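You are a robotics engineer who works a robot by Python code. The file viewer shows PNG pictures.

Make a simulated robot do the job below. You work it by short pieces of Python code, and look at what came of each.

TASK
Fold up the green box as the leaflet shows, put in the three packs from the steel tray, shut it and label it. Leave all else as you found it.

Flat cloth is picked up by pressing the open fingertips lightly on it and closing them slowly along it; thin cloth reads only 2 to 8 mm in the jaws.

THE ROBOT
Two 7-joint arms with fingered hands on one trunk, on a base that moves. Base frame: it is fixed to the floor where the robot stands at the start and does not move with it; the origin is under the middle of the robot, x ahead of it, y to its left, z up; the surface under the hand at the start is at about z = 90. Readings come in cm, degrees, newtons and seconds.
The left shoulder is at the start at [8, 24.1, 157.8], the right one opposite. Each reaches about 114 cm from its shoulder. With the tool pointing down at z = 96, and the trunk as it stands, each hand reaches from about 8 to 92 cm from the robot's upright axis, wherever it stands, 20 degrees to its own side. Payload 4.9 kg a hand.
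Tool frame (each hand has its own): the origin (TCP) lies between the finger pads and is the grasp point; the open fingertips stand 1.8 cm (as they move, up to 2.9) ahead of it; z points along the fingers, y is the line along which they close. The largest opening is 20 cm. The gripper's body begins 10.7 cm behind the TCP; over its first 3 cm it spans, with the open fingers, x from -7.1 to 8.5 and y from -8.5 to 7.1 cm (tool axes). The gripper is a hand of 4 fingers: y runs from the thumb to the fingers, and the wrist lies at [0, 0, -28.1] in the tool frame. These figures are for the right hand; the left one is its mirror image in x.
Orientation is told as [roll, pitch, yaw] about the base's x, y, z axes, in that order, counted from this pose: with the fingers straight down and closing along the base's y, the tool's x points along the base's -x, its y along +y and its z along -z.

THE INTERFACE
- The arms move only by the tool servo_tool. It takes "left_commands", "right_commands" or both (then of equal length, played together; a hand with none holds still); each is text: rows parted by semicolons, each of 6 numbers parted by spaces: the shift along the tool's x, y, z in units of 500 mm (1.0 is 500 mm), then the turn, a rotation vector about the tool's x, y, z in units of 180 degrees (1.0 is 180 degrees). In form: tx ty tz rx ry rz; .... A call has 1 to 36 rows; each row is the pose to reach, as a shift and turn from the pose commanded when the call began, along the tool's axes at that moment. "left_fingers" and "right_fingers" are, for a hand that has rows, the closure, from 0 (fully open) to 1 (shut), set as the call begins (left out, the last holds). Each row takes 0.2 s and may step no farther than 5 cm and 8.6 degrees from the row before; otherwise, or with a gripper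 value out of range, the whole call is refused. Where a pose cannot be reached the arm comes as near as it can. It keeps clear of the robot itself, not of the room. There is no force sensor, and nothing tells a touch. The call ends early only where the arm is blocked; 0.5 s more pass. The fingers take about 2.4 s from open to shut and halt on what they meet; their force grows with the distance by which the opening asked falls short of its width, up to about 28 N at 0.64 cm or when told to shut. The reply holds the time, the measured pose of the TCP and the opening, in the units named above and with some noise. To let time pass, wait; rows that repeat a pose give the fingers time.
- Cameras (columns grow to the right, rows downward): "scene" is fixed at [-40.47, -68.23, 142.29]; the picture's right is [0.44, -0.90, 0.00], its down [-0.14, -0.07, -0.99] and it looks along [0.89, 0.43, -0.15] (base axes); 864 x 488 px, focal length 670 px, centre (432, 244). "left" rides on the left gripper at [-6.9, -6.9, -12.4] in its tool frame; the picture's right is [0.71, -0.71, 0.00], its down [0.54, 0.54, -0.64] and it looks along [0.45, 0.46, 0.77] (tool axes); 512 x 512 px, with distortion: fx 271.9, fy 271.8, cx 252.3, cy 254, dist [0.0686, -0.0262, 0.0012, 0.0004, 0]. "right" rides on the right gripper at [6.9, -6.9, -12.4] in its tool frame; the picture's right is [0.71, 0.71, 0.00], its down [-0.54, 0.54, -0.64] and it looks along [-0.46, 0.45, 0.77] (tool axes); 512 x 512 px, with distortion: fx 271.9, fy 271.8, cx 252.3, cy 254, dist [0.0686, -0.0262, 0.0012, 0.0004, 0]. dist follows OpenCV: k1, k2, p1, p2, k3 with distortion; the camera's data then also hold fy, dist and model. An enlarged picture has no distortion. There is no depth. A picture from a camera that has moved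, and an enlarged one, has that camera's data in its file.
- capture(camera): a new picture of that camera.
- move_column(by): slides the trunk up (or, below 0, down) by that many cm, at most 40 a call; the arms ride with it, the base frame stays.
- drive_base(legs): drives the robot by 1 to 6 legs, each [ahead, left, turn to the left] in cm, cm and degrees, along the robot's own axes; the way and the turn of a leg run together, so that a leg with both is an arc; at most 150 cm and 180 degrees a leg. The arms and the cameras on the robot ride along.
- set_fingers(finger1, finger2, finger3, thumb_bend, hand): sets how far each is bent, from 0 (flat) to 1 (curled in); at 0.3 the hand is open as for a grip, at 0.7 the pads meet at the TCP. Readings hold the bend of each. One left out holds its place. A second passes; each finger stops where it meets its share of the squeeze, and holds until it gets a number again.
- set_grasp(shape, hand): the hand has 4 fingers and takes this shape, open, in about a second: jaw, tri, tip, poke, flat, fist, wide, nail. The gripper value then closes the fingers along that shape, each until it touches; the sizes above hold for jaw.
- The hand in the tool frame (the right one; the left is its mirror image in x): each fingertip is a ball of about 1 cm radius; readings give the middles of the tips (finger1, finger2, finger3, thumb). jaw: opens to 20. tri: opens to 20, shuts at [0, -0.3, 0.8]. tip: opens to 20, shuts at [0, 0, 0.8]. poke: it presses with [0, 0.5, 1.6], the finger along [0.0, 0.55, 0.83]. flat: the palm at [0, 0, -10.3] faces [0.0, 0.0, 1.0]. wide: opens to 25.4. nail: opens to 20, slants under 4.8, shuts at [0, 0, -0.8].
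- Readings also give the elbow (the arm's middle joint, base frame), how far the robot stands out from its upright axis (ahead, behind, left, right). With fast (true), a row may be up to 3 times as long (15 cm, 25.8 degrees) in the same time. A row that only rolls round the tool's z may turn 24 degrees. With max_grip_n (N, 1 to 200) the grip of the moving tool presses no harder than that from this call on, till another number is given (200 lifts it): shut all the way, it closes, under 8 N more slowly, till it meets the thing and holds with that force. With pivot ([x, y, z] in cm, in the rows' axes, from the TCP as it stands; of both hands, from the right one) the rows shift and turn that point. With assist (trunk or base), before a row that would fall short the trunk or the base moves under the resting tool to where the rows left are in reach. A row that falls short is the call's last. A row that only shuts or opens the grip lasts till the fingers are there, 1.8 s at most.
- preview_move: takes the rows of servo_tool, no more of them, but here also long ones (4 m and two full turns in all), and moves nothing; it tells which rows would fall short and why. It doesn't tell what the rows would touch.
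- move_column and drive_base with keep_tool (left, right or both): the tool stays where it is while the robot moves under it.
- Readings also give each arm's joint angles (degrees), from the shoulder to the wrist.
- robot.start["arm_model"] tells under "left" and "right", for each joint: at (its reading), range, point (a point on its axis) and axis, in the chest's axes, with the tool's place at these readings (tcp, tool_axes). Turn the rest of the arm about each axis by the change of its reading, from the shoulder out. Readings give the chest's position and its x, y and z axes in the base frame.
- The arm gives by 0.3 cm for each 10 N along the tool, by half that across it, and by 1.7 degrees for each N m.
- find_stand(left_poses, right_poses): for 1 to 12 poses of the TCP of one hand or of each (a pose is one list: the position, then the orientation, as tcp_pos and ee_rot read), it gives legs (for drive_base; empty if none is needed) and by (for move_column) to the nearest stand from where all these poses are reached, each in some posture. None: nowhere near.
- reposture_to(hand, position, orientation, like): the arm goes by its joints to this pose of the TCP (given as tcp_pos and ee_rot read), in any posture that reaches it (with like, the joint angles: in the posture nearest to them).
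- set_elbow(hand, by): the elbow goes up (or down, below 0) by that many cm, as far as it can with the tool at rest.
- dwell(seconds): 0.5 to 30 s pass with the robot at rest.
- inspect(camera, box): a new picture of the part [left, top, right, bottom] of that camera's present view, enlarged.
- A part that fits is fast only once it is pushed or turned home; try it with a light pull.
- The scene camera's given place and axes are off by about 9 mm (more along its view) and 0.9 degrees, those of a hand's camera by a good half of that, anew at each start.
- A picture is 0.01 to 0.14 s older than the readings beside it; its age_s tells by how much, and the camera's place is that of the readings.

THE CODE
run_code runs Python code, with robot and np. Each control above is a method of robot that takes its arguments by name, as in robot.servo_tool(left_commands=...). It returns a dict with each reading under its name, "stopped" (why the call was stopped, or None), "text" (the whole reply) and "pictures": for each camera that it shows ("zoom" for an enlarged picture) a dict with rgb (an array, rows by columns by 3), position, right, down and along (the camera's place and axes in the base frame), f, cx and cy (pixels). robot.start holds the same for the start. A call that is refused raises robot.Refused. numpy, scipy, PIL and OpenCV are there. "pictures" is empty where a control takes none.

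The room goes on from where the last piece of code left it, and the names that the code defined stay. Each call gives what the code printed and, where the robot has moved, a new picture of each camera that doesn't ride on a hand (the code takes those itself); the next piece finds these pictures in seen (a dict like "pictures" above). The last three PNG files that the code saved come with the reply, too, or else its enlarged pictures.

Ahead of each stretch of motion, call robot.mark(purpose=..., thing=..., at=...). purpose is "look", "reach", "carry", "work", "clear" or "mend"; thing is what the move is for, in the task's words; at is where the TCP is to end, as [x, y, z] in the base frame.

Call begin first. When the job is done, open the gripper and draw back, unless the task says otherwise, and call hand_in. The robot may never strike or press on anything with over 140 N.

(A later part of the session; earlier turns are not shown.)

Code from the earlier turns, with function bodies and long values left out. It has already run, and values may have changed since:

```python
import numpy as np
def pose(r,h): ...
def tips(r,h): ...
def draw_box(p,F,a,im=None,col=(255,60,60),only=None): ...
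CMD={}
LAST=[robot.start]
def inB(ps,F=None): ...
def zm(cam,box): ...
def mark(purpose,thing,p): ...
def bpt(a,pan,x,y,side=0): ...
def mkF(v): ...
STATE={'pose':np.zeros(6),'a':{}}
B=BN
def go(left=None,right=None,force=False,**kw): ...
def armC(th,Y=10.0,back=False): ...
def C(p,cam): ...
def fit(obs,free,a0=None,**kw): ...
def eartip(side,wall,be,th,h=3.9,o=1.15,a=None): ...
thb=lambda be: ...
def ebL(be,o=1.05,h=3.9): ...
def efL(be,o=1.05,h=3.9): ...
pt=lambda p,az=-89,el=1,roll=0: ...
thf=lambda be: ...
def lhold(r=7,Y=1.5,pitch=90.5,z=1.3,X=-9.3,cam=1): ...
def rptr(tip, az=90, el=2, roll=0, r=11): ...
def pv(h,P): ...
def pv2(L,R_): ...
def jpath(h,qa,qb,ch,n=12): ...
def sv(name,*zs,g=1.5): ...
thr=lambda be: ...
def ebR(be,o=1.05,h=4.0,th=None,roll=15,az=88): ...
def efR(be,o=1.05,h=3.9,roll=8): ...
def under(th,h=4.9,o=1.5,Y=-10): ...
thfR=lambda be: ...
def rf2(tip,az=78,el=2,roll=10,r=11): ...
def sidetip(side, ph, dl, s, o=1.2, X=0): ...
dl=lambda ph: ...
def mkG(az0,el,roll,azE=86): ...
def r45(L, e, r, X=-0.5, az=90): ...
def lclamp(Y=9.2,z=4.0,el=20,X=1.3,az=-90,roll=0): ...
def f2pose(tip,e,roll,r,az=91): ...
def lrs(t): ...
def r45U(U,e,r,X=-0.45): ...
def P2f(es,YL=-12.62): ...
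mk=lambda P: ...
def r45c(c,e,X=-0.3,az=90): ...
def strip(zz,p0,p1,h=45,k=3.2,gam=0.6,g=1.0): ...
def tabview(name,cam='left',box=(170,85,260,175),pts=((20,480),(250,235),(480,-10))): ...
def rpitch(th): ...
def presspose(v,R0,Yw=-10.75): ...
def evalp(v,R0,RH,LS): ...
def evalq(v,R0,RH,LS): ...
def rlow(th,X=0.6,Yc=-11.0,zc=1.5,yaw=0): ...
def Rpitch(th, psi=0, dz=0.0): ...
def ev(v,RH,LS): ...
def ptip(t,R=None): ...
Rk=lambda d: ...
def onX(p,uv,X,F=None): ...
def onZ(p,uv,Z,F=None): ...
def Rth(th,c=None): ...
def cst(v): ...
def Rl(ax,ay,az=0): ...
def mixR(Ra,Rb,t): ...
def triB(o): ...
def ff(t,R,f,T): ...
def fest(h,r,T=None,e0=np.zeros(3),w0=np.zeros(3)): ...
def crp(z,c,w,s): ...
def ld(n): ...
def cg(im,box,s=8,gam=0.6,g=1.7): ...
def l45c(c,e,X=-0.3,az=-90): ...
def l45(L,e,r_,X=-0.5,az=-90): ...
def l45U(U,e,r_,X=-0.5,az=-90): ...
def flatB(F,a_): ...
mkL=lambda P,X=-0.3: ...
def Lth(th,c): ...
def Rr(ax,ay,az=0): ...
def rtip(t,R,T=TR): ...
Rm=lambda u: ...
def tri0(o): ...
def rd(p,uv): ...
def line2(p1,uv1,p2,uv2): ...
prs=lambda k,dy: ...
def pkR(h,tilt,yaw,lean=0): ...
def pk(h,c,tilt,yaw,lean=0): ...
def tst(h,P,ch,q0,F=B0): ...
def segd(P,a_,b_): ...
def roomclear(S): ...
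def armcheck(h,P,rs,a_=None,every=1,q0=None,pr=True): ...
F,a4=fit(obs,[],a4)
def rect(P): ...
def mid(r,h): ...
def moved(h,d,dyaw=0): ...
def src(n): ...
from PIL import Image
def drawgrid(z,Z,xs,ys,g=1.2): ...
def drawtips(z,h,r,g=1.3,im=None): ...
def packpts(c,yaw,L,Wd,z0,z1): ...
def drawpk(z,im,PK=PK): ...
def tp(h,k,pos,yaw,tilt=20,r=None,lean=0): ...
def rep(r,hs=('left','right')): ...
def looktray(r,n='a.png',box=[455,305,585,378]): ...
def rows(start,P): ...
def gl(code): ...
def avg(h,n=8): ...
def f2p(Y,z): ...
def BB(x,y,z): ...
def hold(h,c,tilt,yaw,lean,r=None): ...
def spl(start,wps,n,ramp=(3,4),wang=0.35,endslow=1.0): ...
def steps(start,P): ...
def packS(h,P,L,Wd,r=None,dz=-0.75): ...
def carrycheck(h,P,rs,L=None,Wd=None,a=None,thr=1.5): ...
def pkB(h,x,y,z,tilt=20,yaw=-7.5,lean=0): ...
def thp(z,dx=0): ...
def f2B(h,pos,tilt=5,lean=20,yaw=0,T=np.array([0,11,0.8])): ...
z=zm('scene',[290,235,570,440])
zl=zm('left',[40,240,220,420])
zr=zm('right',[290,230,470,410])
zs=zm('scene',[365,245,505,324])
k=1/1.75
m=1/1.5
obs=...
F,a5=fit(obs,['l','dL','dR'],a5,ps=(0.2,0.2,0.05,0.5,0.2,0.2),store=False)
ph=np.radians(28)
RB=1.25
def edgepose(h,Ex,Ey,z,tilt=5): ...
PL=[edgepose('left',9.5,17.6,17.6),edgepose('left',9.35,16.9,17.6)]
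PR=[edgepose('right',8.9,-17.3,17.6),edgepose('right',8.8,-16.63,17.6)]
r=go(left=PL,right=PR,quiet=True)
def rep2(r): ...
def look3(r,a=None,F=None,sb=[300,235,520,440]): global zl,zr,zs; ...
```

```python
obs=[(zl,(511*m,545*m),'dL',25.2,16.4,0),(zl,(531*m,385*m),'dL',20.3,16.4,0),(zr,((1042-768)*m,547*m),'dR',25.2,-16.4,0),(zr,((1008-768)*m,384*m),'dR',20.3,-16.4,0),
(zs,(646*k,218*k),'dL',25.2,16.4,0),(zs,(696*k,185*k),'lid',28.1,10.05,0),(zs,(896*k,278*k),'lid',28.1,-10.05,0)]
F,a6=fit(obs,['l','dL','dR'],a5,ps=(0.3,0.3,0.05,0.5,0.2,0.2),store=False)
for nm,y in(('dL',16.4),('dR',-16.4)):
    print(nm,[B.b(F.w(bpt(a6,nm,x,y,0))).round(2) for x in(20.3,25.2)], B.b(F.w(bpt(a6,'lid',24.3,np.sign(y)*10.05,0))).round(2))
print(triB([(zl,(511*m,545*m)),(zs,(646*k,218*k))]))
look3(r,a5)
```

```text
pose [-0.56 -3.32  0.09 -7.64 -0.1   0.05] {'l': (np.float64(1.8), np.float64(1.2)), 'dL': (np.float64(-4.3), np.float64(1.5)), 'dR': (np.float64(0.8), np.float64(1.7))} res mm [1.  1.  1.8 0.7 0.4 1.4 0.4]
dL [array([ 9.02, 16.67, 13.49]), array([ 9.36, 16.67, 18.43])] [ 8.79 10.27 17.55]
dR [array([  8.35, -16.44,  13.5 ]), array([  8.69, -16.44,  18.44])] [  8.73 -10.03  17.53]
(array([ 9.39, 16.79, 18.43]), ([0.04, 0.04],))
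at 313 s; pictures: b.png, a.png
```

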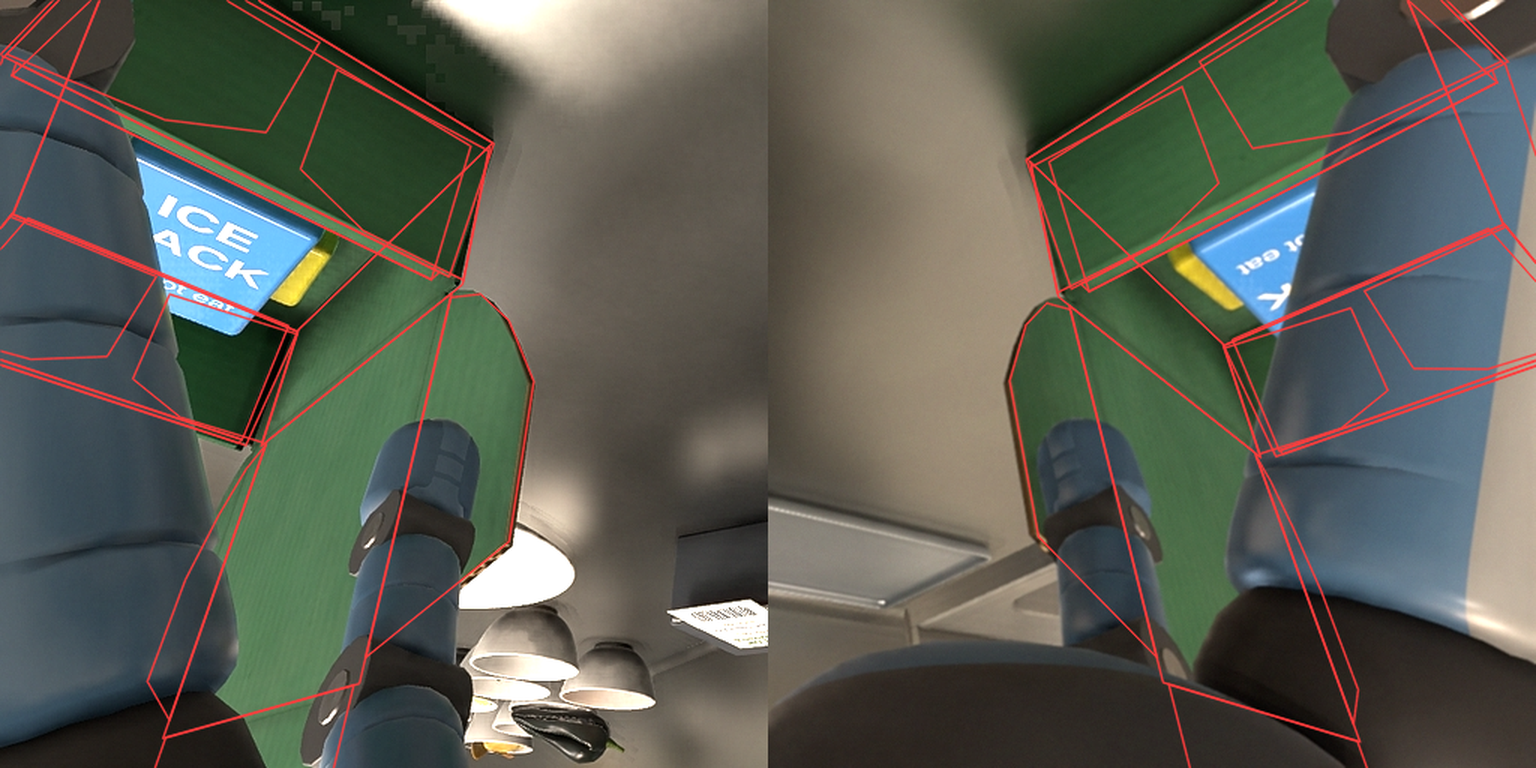

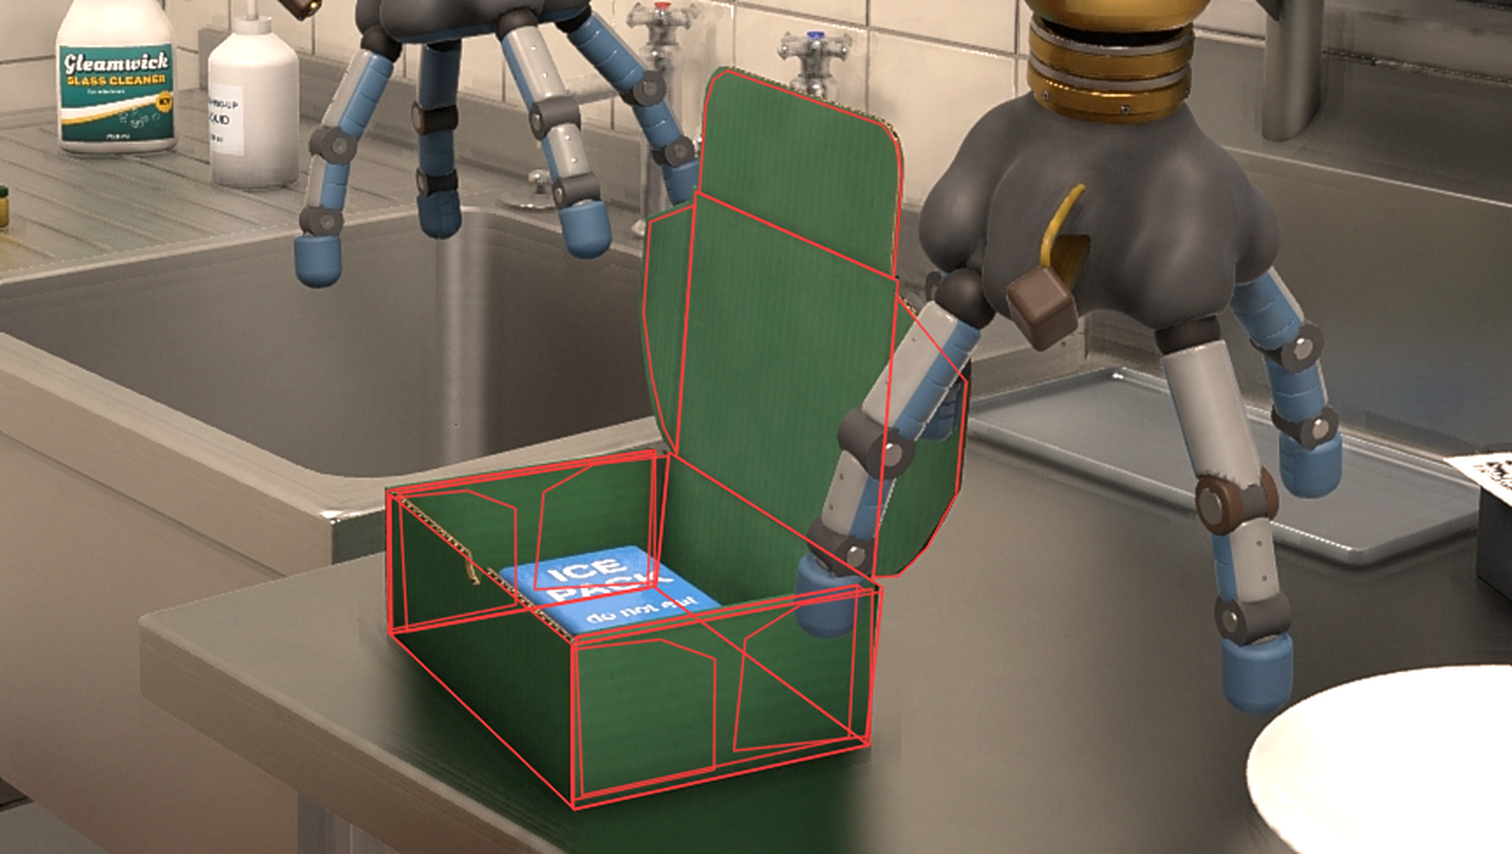

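```python
EL=np.array([9.3,16.72]); ER=np.array([8.66,-16.44])
def cb(h,dx,dy,z=17.6,tilt=5):
    s_=1 if h=='left' else -1; E=EL if h=='left' else ER
    return f2B(h,[E[0]+dx,E[1]+s_*(dy+0.35),z],tilt,10)
ph=np.radians(31); sp,cp=np.sin(ph),np.cos(ph)
Q=[(-2.0,1.9),(-0.6,2.3),(0.8,2.2),(1.9*sp,1.9*cp),(1.3*sp,1.3*cp),(0.75*sp,0.75*cp)]
PL=[cb('left',*q_) for q_ in Q]; PR=[cb('right',*q_) for q_ in Q]
mark('mend','dust flaps of the lid (take the edges again)',PR[-1][0])
r=go(left=PL,right=PR,quiet=True); rep2(r); look3(r,a5)
```

```text
left f2 [ 9.64 17.58 17.47] tool [-0.02, 10.97, 0.76] meas-cmd [ 0.   -0.16 -0.09]
right f2 [  9.16 -17.65  17.57] tool [0.0, 10.89, 0.77] meas-cmd [ 0.09 -0.1  -0.05]
at 315 s; pictures: scene, b.png, a.png
```

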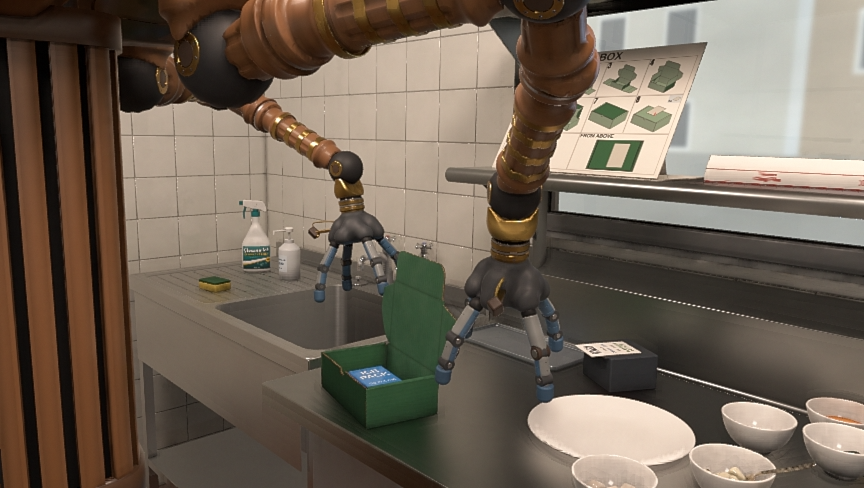

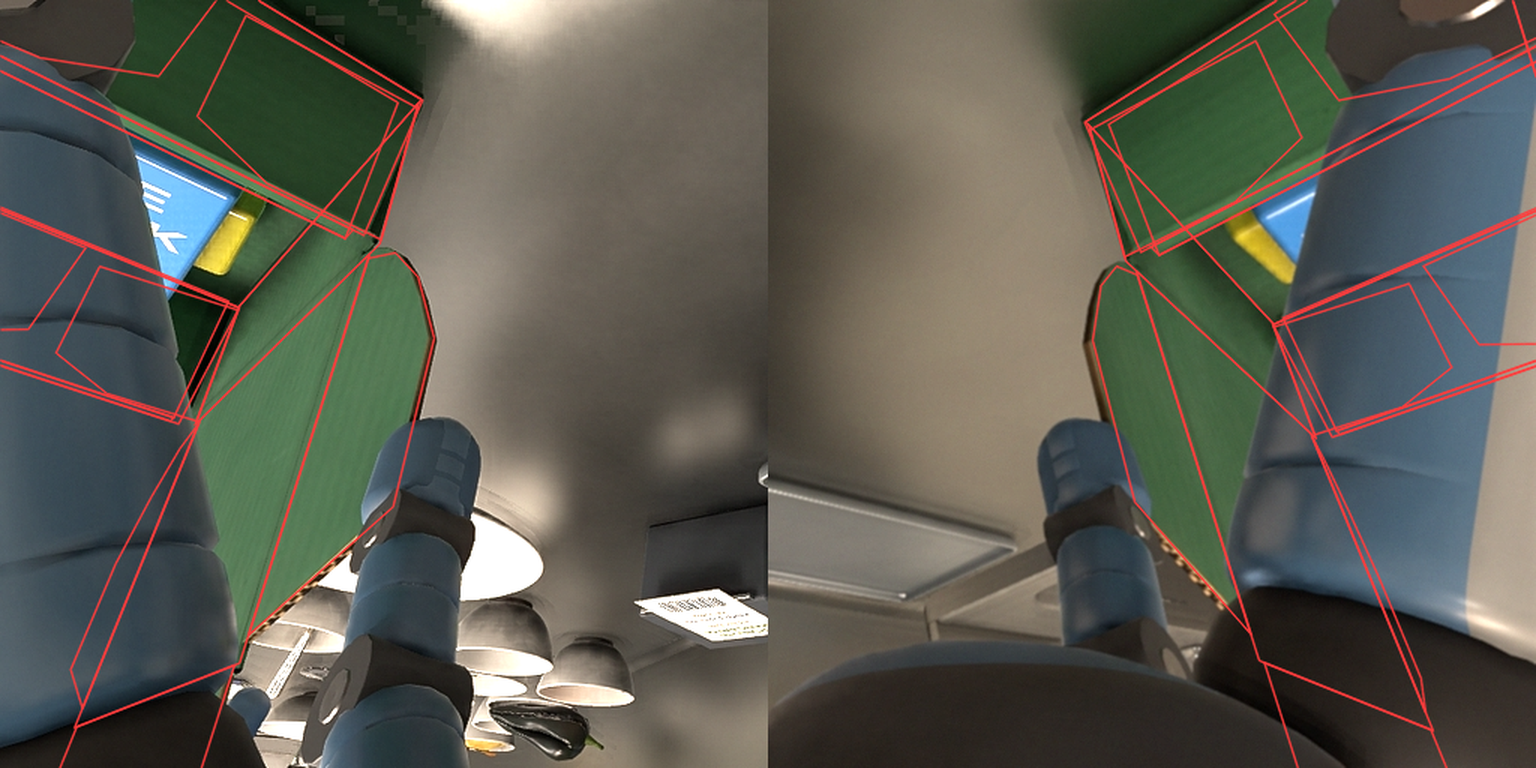

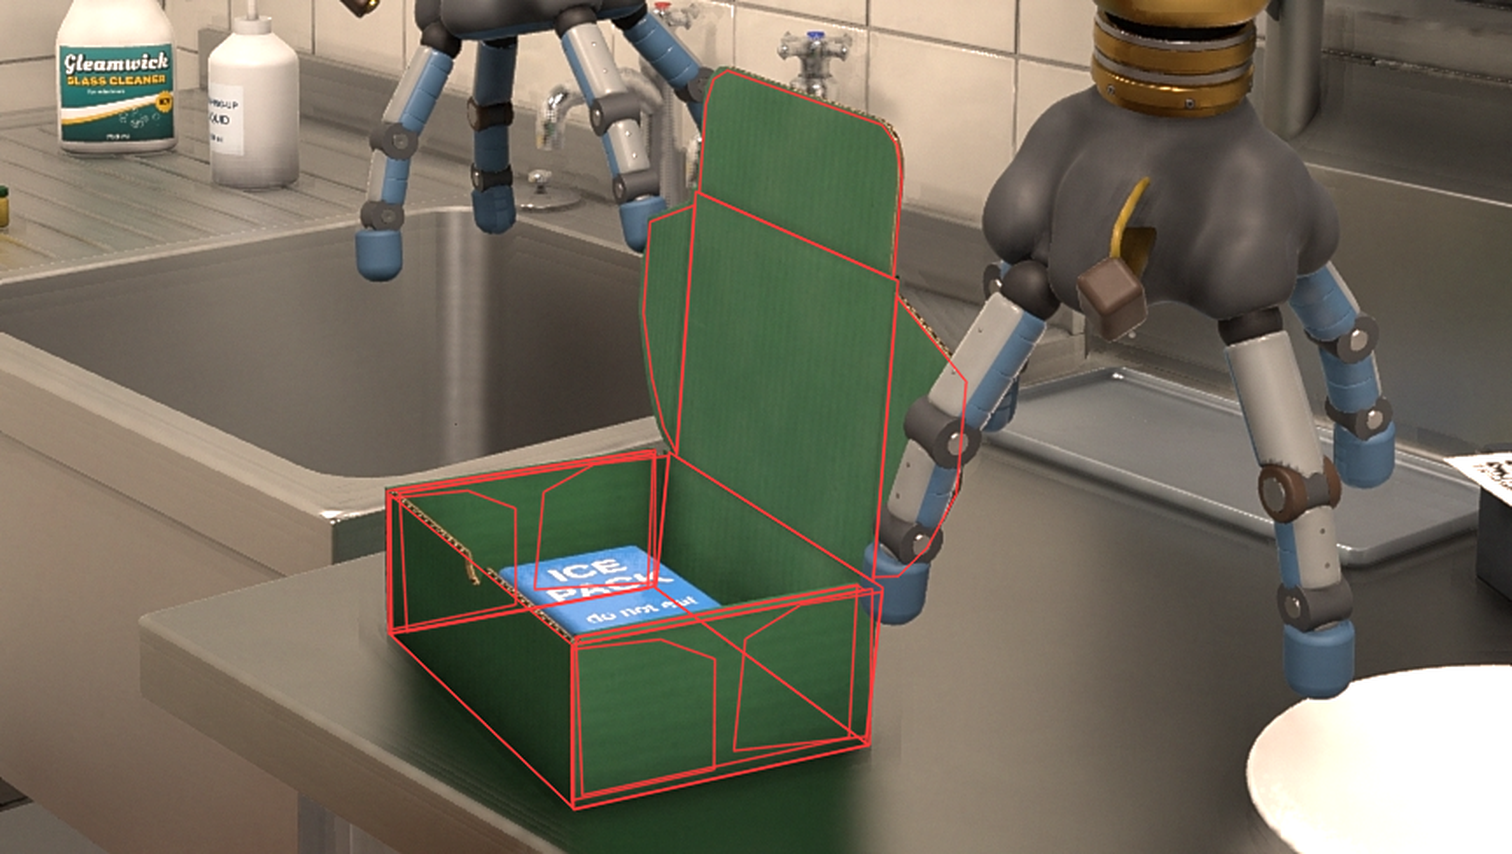

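```python
r=LAST[0]
z1=zm('scene',[355,270,425,309.5]); Image.fromarray(drawtips(z1,'left',r,1.6)).resize((1296,732),Image.LANCZOS).save('a.png')
z2=zm('scene',[425,305,505,350.2]); Image.fromarray(drawtips(z2,'right',r,1.8)).resize((1296,732),Image.LANCZOS).save('b.png')
z3=zm('left',[90,280,190,380]); z4=zm('right',[315,270,415,370])
Image.fromarray(np.hstack([drawtips(z3,'left',r,2.0),drawtips(z4,'right',r,2.2)])).resize((1536,768),Image.LANCZOS).save('c.png')
```

```text
at 315 s; pictures: a.png, b.png, c.png
```

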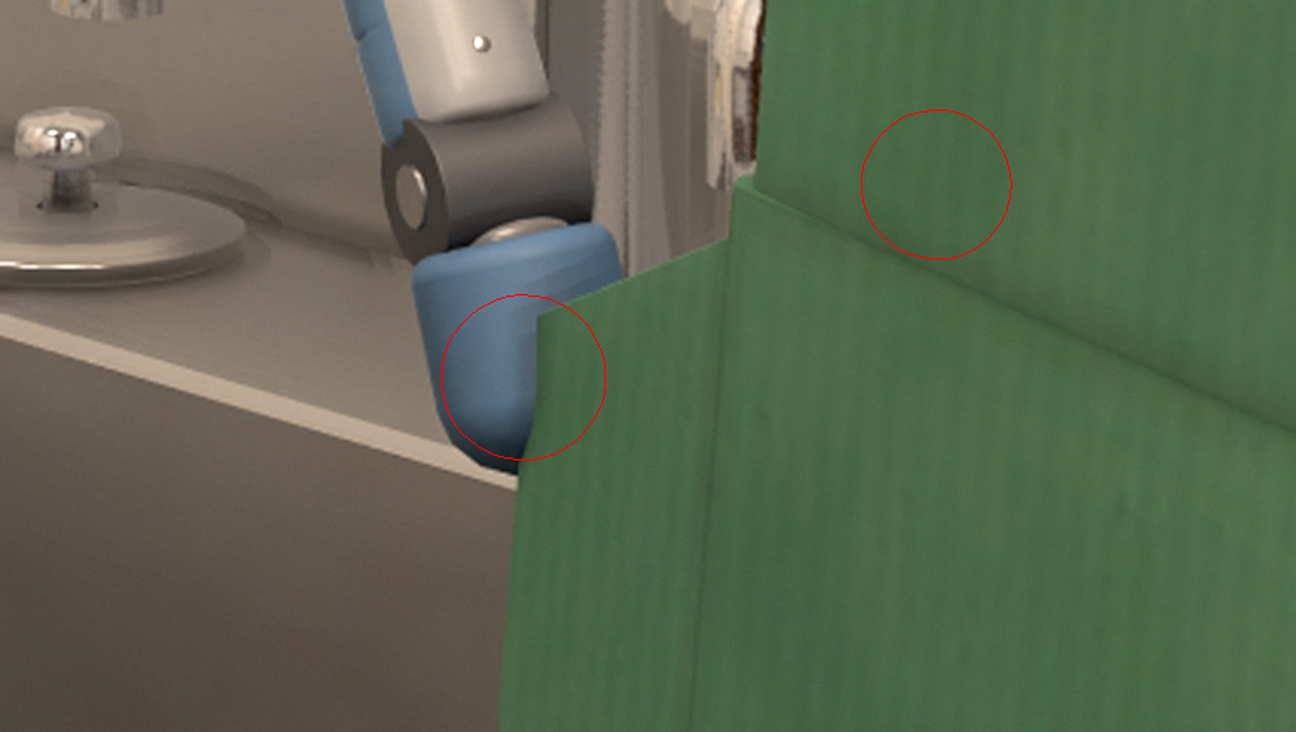

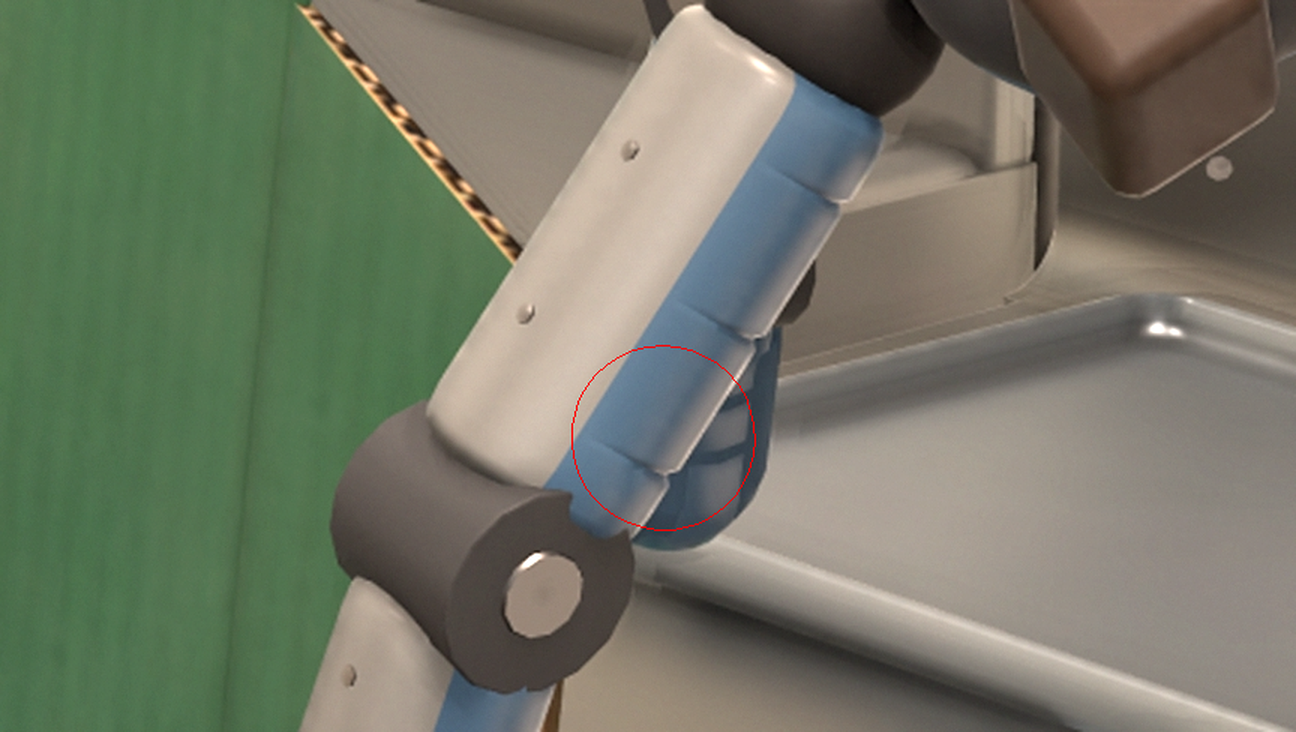

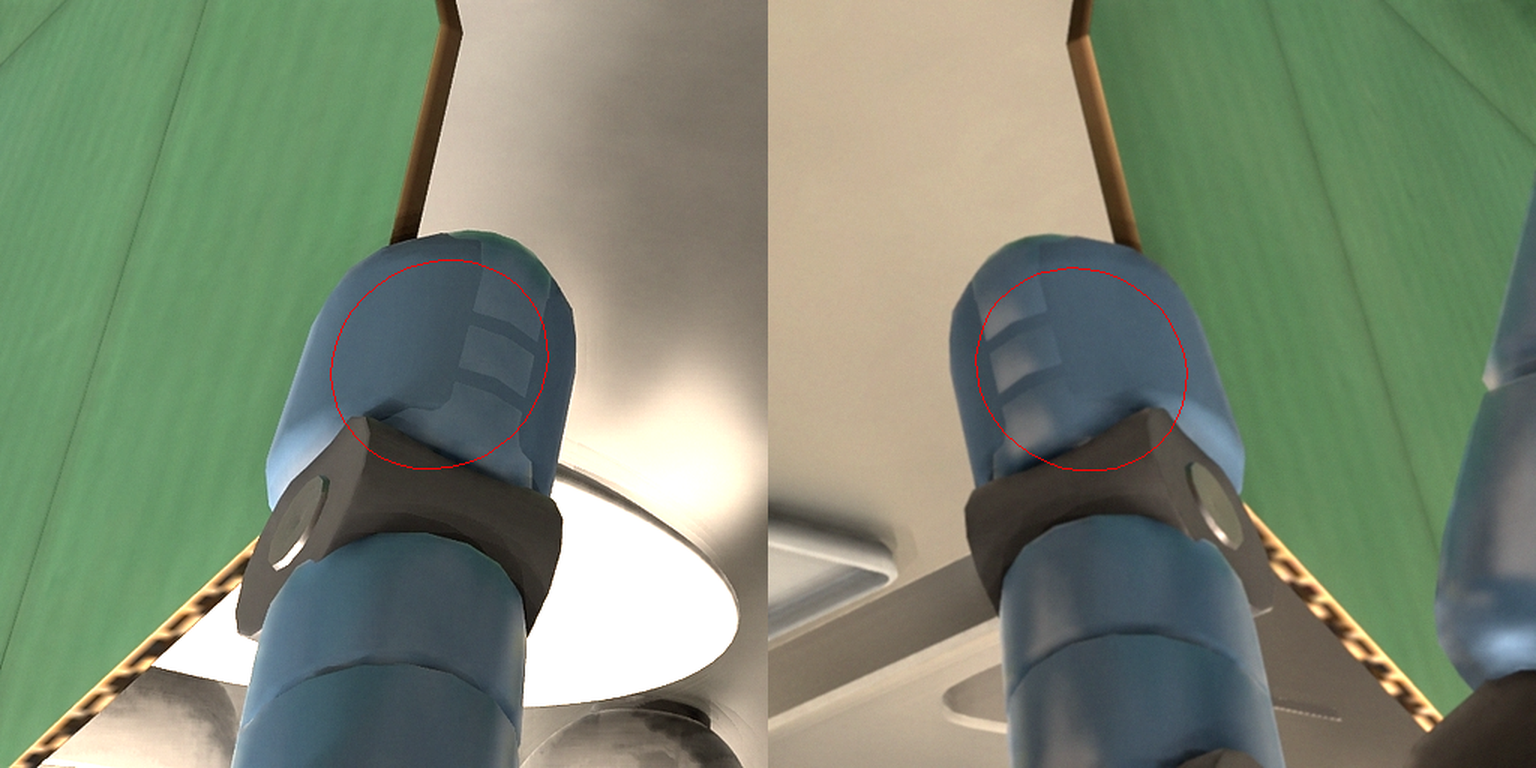

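```python
def rd(h,x,off,z=17.6,tilt=5):
    s_=1 if h=='left' else -1; E=EL if h=='left' else ER
    return f2B(h,[x,E[1]+s_*off,z],tilt,10)
T_=[(0.05,0.80),(0.2,0.68),(0.45,0.57),(0.72,0.45),(1,0.3)]
PL=[rd('left',9.69+(6.0-9.69)*t,o) for t,o in T_]; PR=[rd('right',9.05+(6.0-9.05)*t,o) for t,o in T_]
mark('work','dust flaps of the lid (fold them in)',PR[-1][0])
r=go(left=PL,right=PR,quiet=True); rep2(r); look3(r,a5)
```

```text
left f2 [ 6.   17.62 17.24] tool [-0.03, 10.51, 0.99] meas-cmd [-0.05  0.16 -0.04]
right f2 [  6.36 -17.25  17.46] tool [-0.01, 10.64, 1.0] meas-cmd [ 0.27 -0.19  0.06]
at 316 s; pictures: scene, b.png, a.png
```

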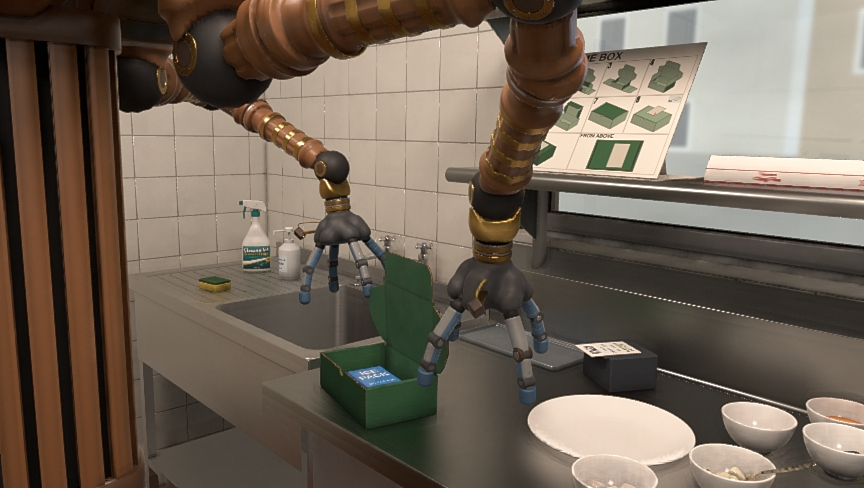

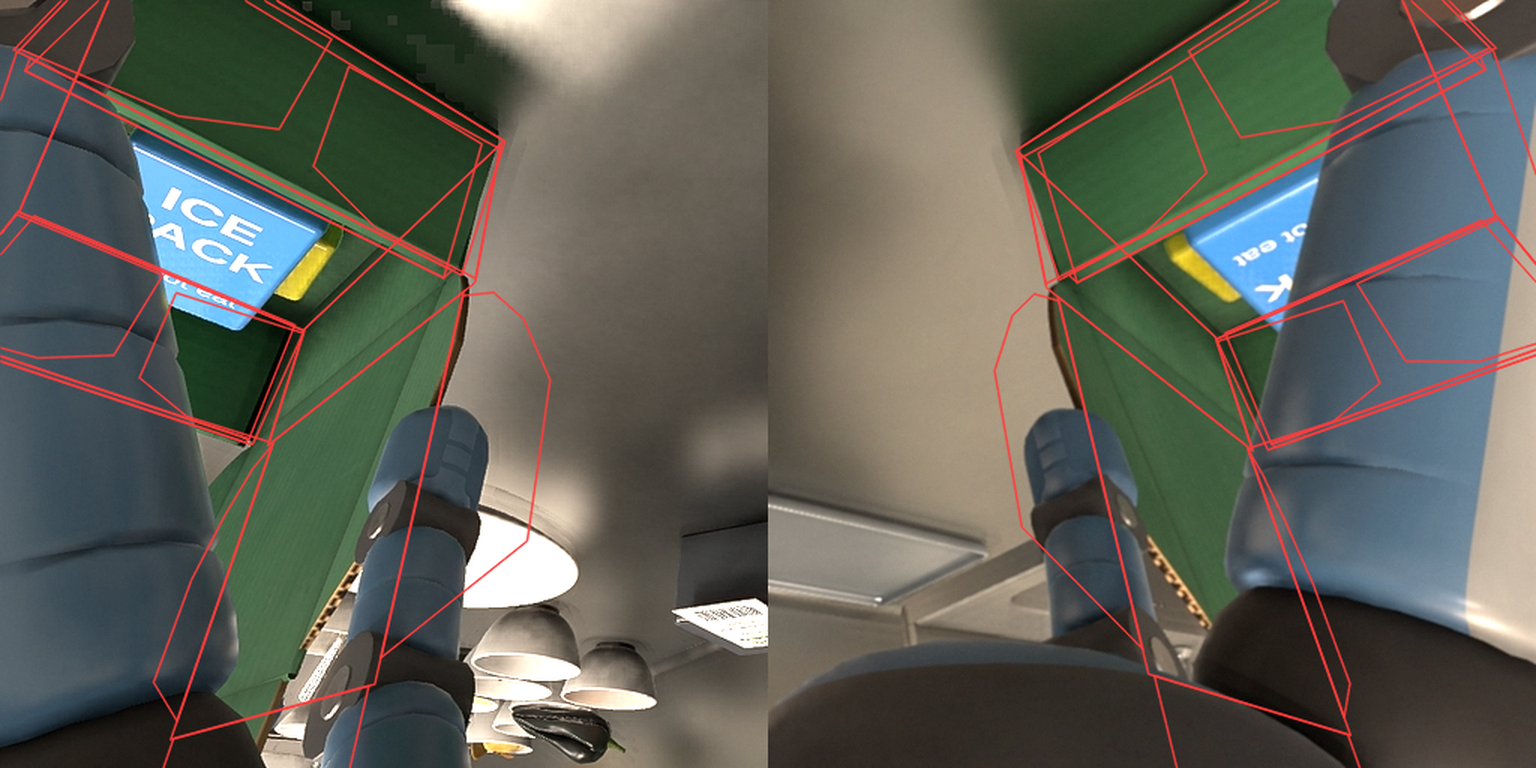

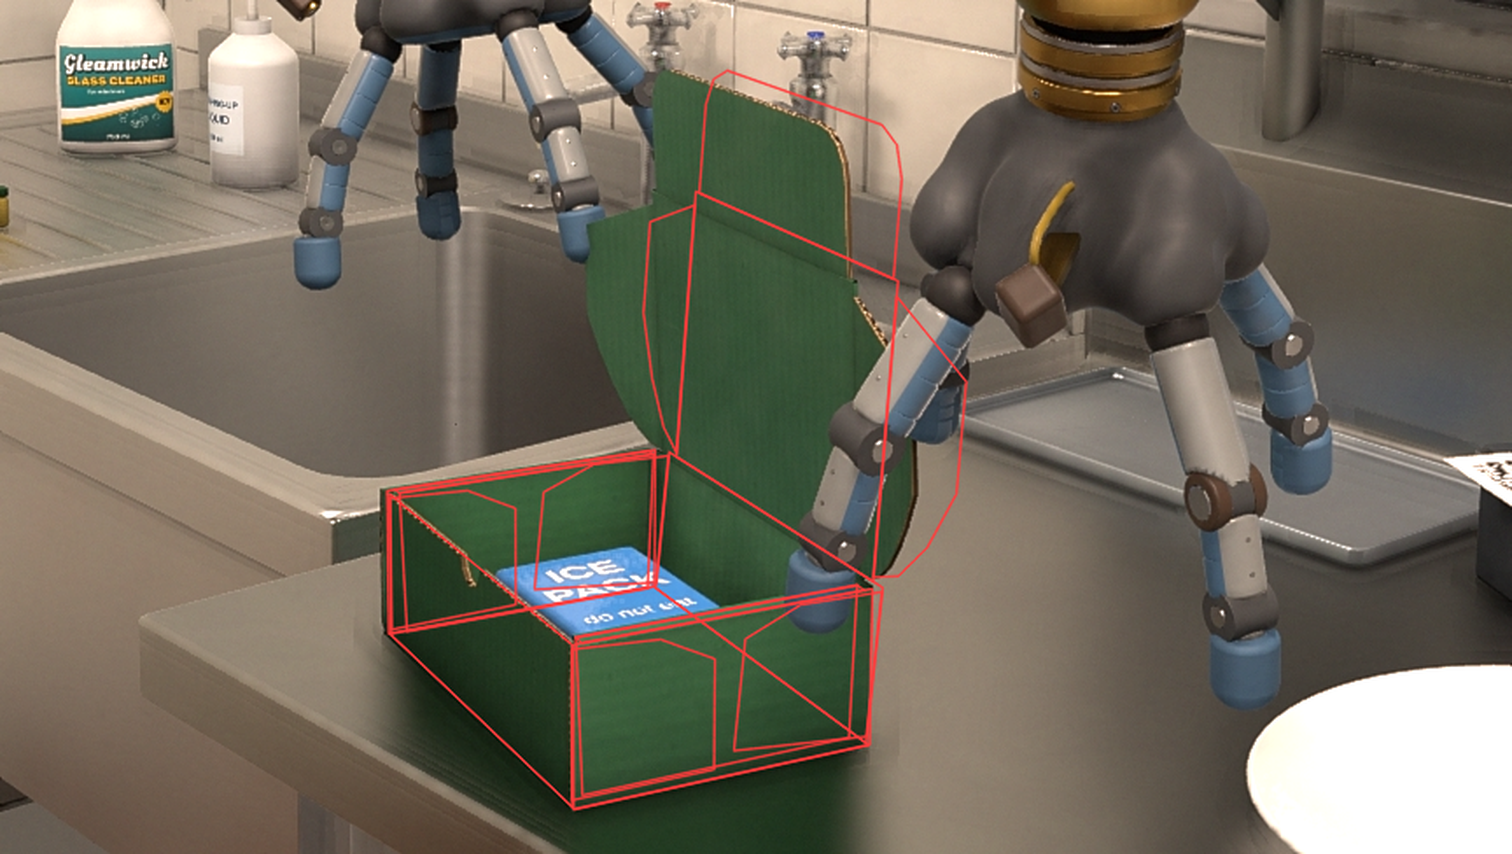

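```python
obs=[(zl,(461*m,345*m),'dL',20.3,16.4,0),(zr,((1056-768)*m,350*m),'dR',20.3,-16.4,0),(zs,(588*k,224*k),'dL',25.2,16.4,0),(zs,(655*k,190*k),'lid',28.1,10.05,0),(zs,(856*k,281*k),'lid',28.1,-10.05,0),(zs,(915*k,497*k),'dR',20.3,-16.4,0),
(zl,(292*m,678*m),'lid',28.1,10.05,0),(zl,(441*m,283*m),'lid',14.5,10.05,0),(zr,((1065-768)*m,288*m),'lid',14.5,-10.05,0),(zs,(381*k,489*k),'front',-14.5,11.0,0),(zs,(573*k,640*k),'front',-14.5,-11.0,0)]
F,a6=fit(obs,['b','l','dL','dR'],a5,ps=(0.3,0.3,0.05,0.7,0.2,0.2),store=False)
for nm,y in(('dL',16.4),('dR',-16.4)):
    print(nm,[B.b(F.w(bpt(a6,nm,x,y,0))).round(2) for x in(20.3,25.2)], B.b(F.w(bpt(a6,'lid',24.3,np.sign(y)*10.05,0))).round(2))
look3(r,a6,F)
```

```text
pose [-0.93 -3.48  0.09 -6.72 -0.03  0.04] {'b': (np.float64(88.7), np.float64(1.4)), 'l': (np.float64(2.8), np.float64(1.8)), 'dL': (np.float64(6.8), np.float64(1.0)), 'dR': (np.float64(8.6), np.float64(1.4))} res mm [0.1 1.4 0.1 1.1 0.5 0.4 1.1 1.2 4.3 0.8 0.5]
dL [array([ 6.03, 16.55, 13.54]), array([ 5.89, 16.54, 18.48])] [ 6.76 10.19 17.59]
dR [array([  6.26, -16.46,  13.51]), array([  6.12, -16.47,  18.45])] [  7.03 -10.11  17.58]
at 316 s; pictures: b.png, a.png
```

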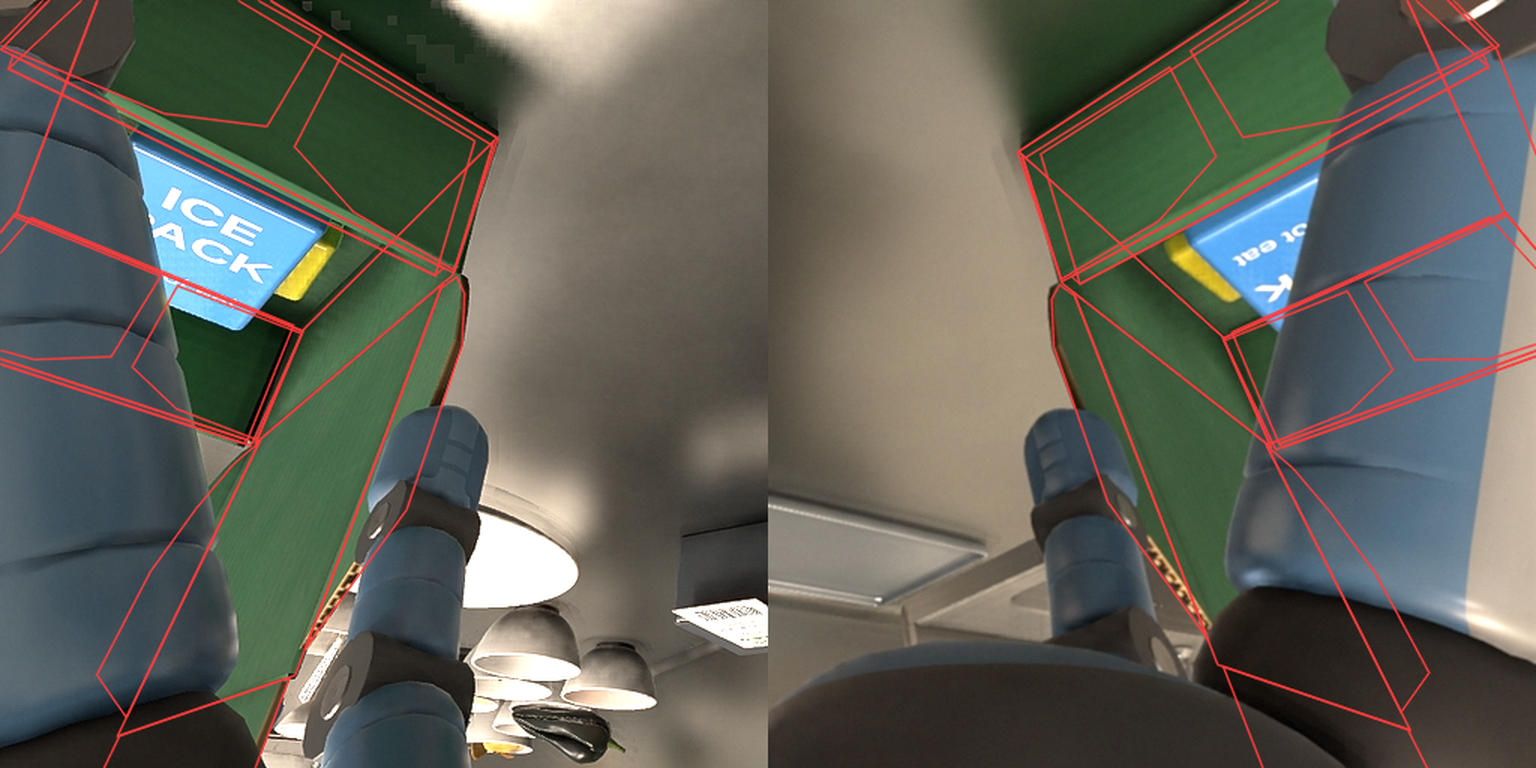

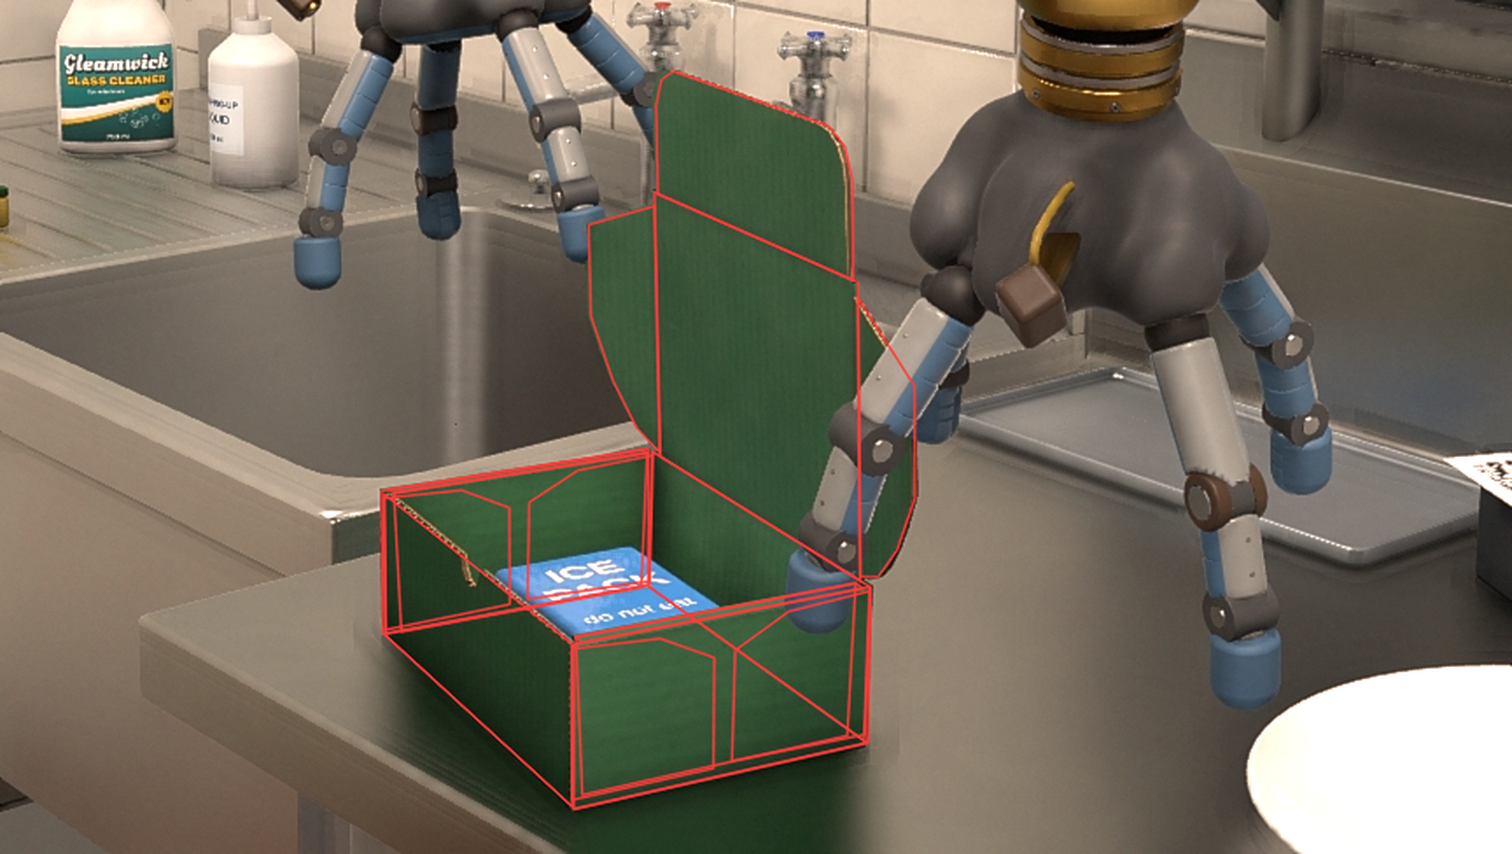

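```python
def flapfinger(h,al,be=88.3,yaw=0,Hx=7.18,u=10.0,comp=0.62,tilt=5,dz=0.25,dy=0.04,extra=0):
    s_=1 if h=='left' else -1; a_=np.radians(al); b_=np.radians(be)
    f=np.clip((al-45)/50,0,1)
    n=6.41*np.sin(a_)-0.15-0.45*f
    y=10.15+(6.41-0.9*f)*np.cos(a_)+0.125*np.sin(a_)+1.05+0.18*f-comp+extra
    if al<90: y+=0.9*f*np.cos(a_)*(1-f)
    X=Hx-u*np.cos(b_)-n*np.sin(b_); Z_=7.4+u*np.sin(b_)-n*np.cos(b_)+dz
    return f2B(h,[X,s_*y+dy,Z_],tilt,10,-s_*yaw)
for h in('left','right'):
    p,R=inB(CMD[h]); print(h,(p+R@np.array([0,11,0.8])).round(2),[ (lambda P:(P[0]+P[1]@np.array([0,11,0.8])).round(2).tolist())(inB(flapfinger(h,al,comp=0.68))) for al in(8,20,60,80,96)])
AL=[14,22,31,40,49,58,67,76,84,91,96]
PL=[flapfinger('left',al,yaw=25*np.clip((al-35)/61,0,1),comp=0.68) for al in AL]; PR=[flapfinger('right',al,yaw=25*np.clip((al-35)/61,0,1),comp=0.68) for al in AL]
print(steps(CMD['left'],PL),pv2(PL,PR))
```

```text
left [ 6.   17.02 17.6 ] [[6.14, 16.93, 17.62], [4.84, 16.63, 17.59], [1.62, 13.89, 17.49], [1.04, 11.85, 17.47], [1.11, 10.29, 17.47]]
right [  6.   -16.74  17.6 ] [[6.14, -16.85, 17.62], [4.84, -16.55, 17.59], [1.62, -13.81, 17.49], [1.04, -11.77, 17.47], [1.11, -10.21, 17.47]]
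[1.2 3.7] every row is in reach
at 316 s; pictures: scene
```

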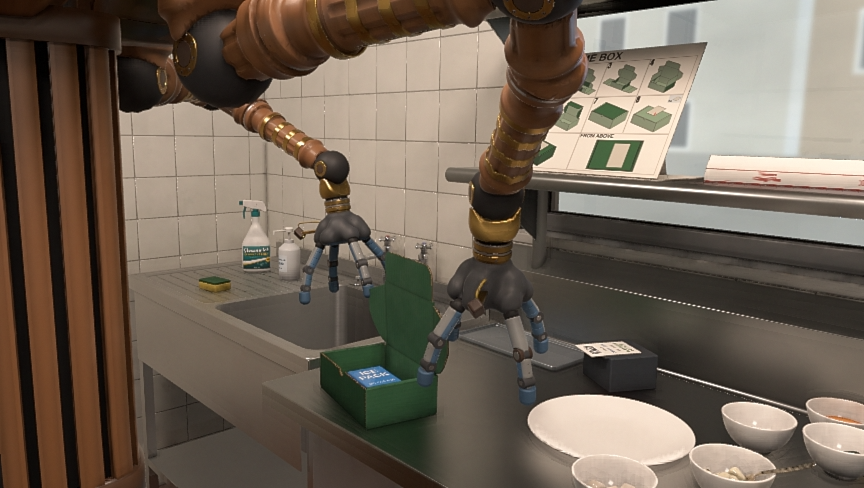

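```python
AL=[14,22,31,40,49,58,67,76,84,90,95]
kw=dict(comp=0.66,dy=0.14)
PL=[flapfinger('left',al,yaw=25*np.clip((al-35)/60,0,1),**kw) for al in AL]; PR=[flapfinger('right',al,yaw=25*np.clip((al-35)/60,0,1),**kw) for al in AL]
mark('work','dust flaps of the lid (fold them in)',PR[-1][0])
r=go(left=PL,right=PR,quiet=True); rep2(r)
a7=dict(a6); a7.update(dL=95,dR=95); Fb=F
def look3(r,a=None,F=None,sb=[300,235,520,440],lb=[0,120,340,460],rb=[172,110,512,450]):
    global zl,zr,zs
    zl=zm('left',lb); zr=zm('right',rb); zs=zm('scene',sb)
    ims=[]
    for zz,g in((zl,1.6),(zr,1.9),(zs,1.6)):
        im=np.clip(zz['rgb']*float(g),0,255).astype(np.uint8)
        ims.append(draw_box(zz,F or B,a,im) if a else im)
    Image.fromarray(np.hstack(ims[:2])).resize((1536,768),Image.LANCZOS).save('b.png')
    Image.fromarray(ims[2]).resize((1512,854),Image.LANCZOS).save('a.png')
look3(r,a7,Fb)
```

```text
left f2 [ 1.26 10.39 17.35] tool [0.01, 10.85, 0.82] meas-cmd [ 0.06 -0.23 -0.1 ]
right f2 [  1.27 -10.22  17.39] tool [-0.05, 10.92, 0.85] meas-cmd [ 0.1   0.06 -0.06]
at 319 s; pictures: scene, b.png, a.png
```

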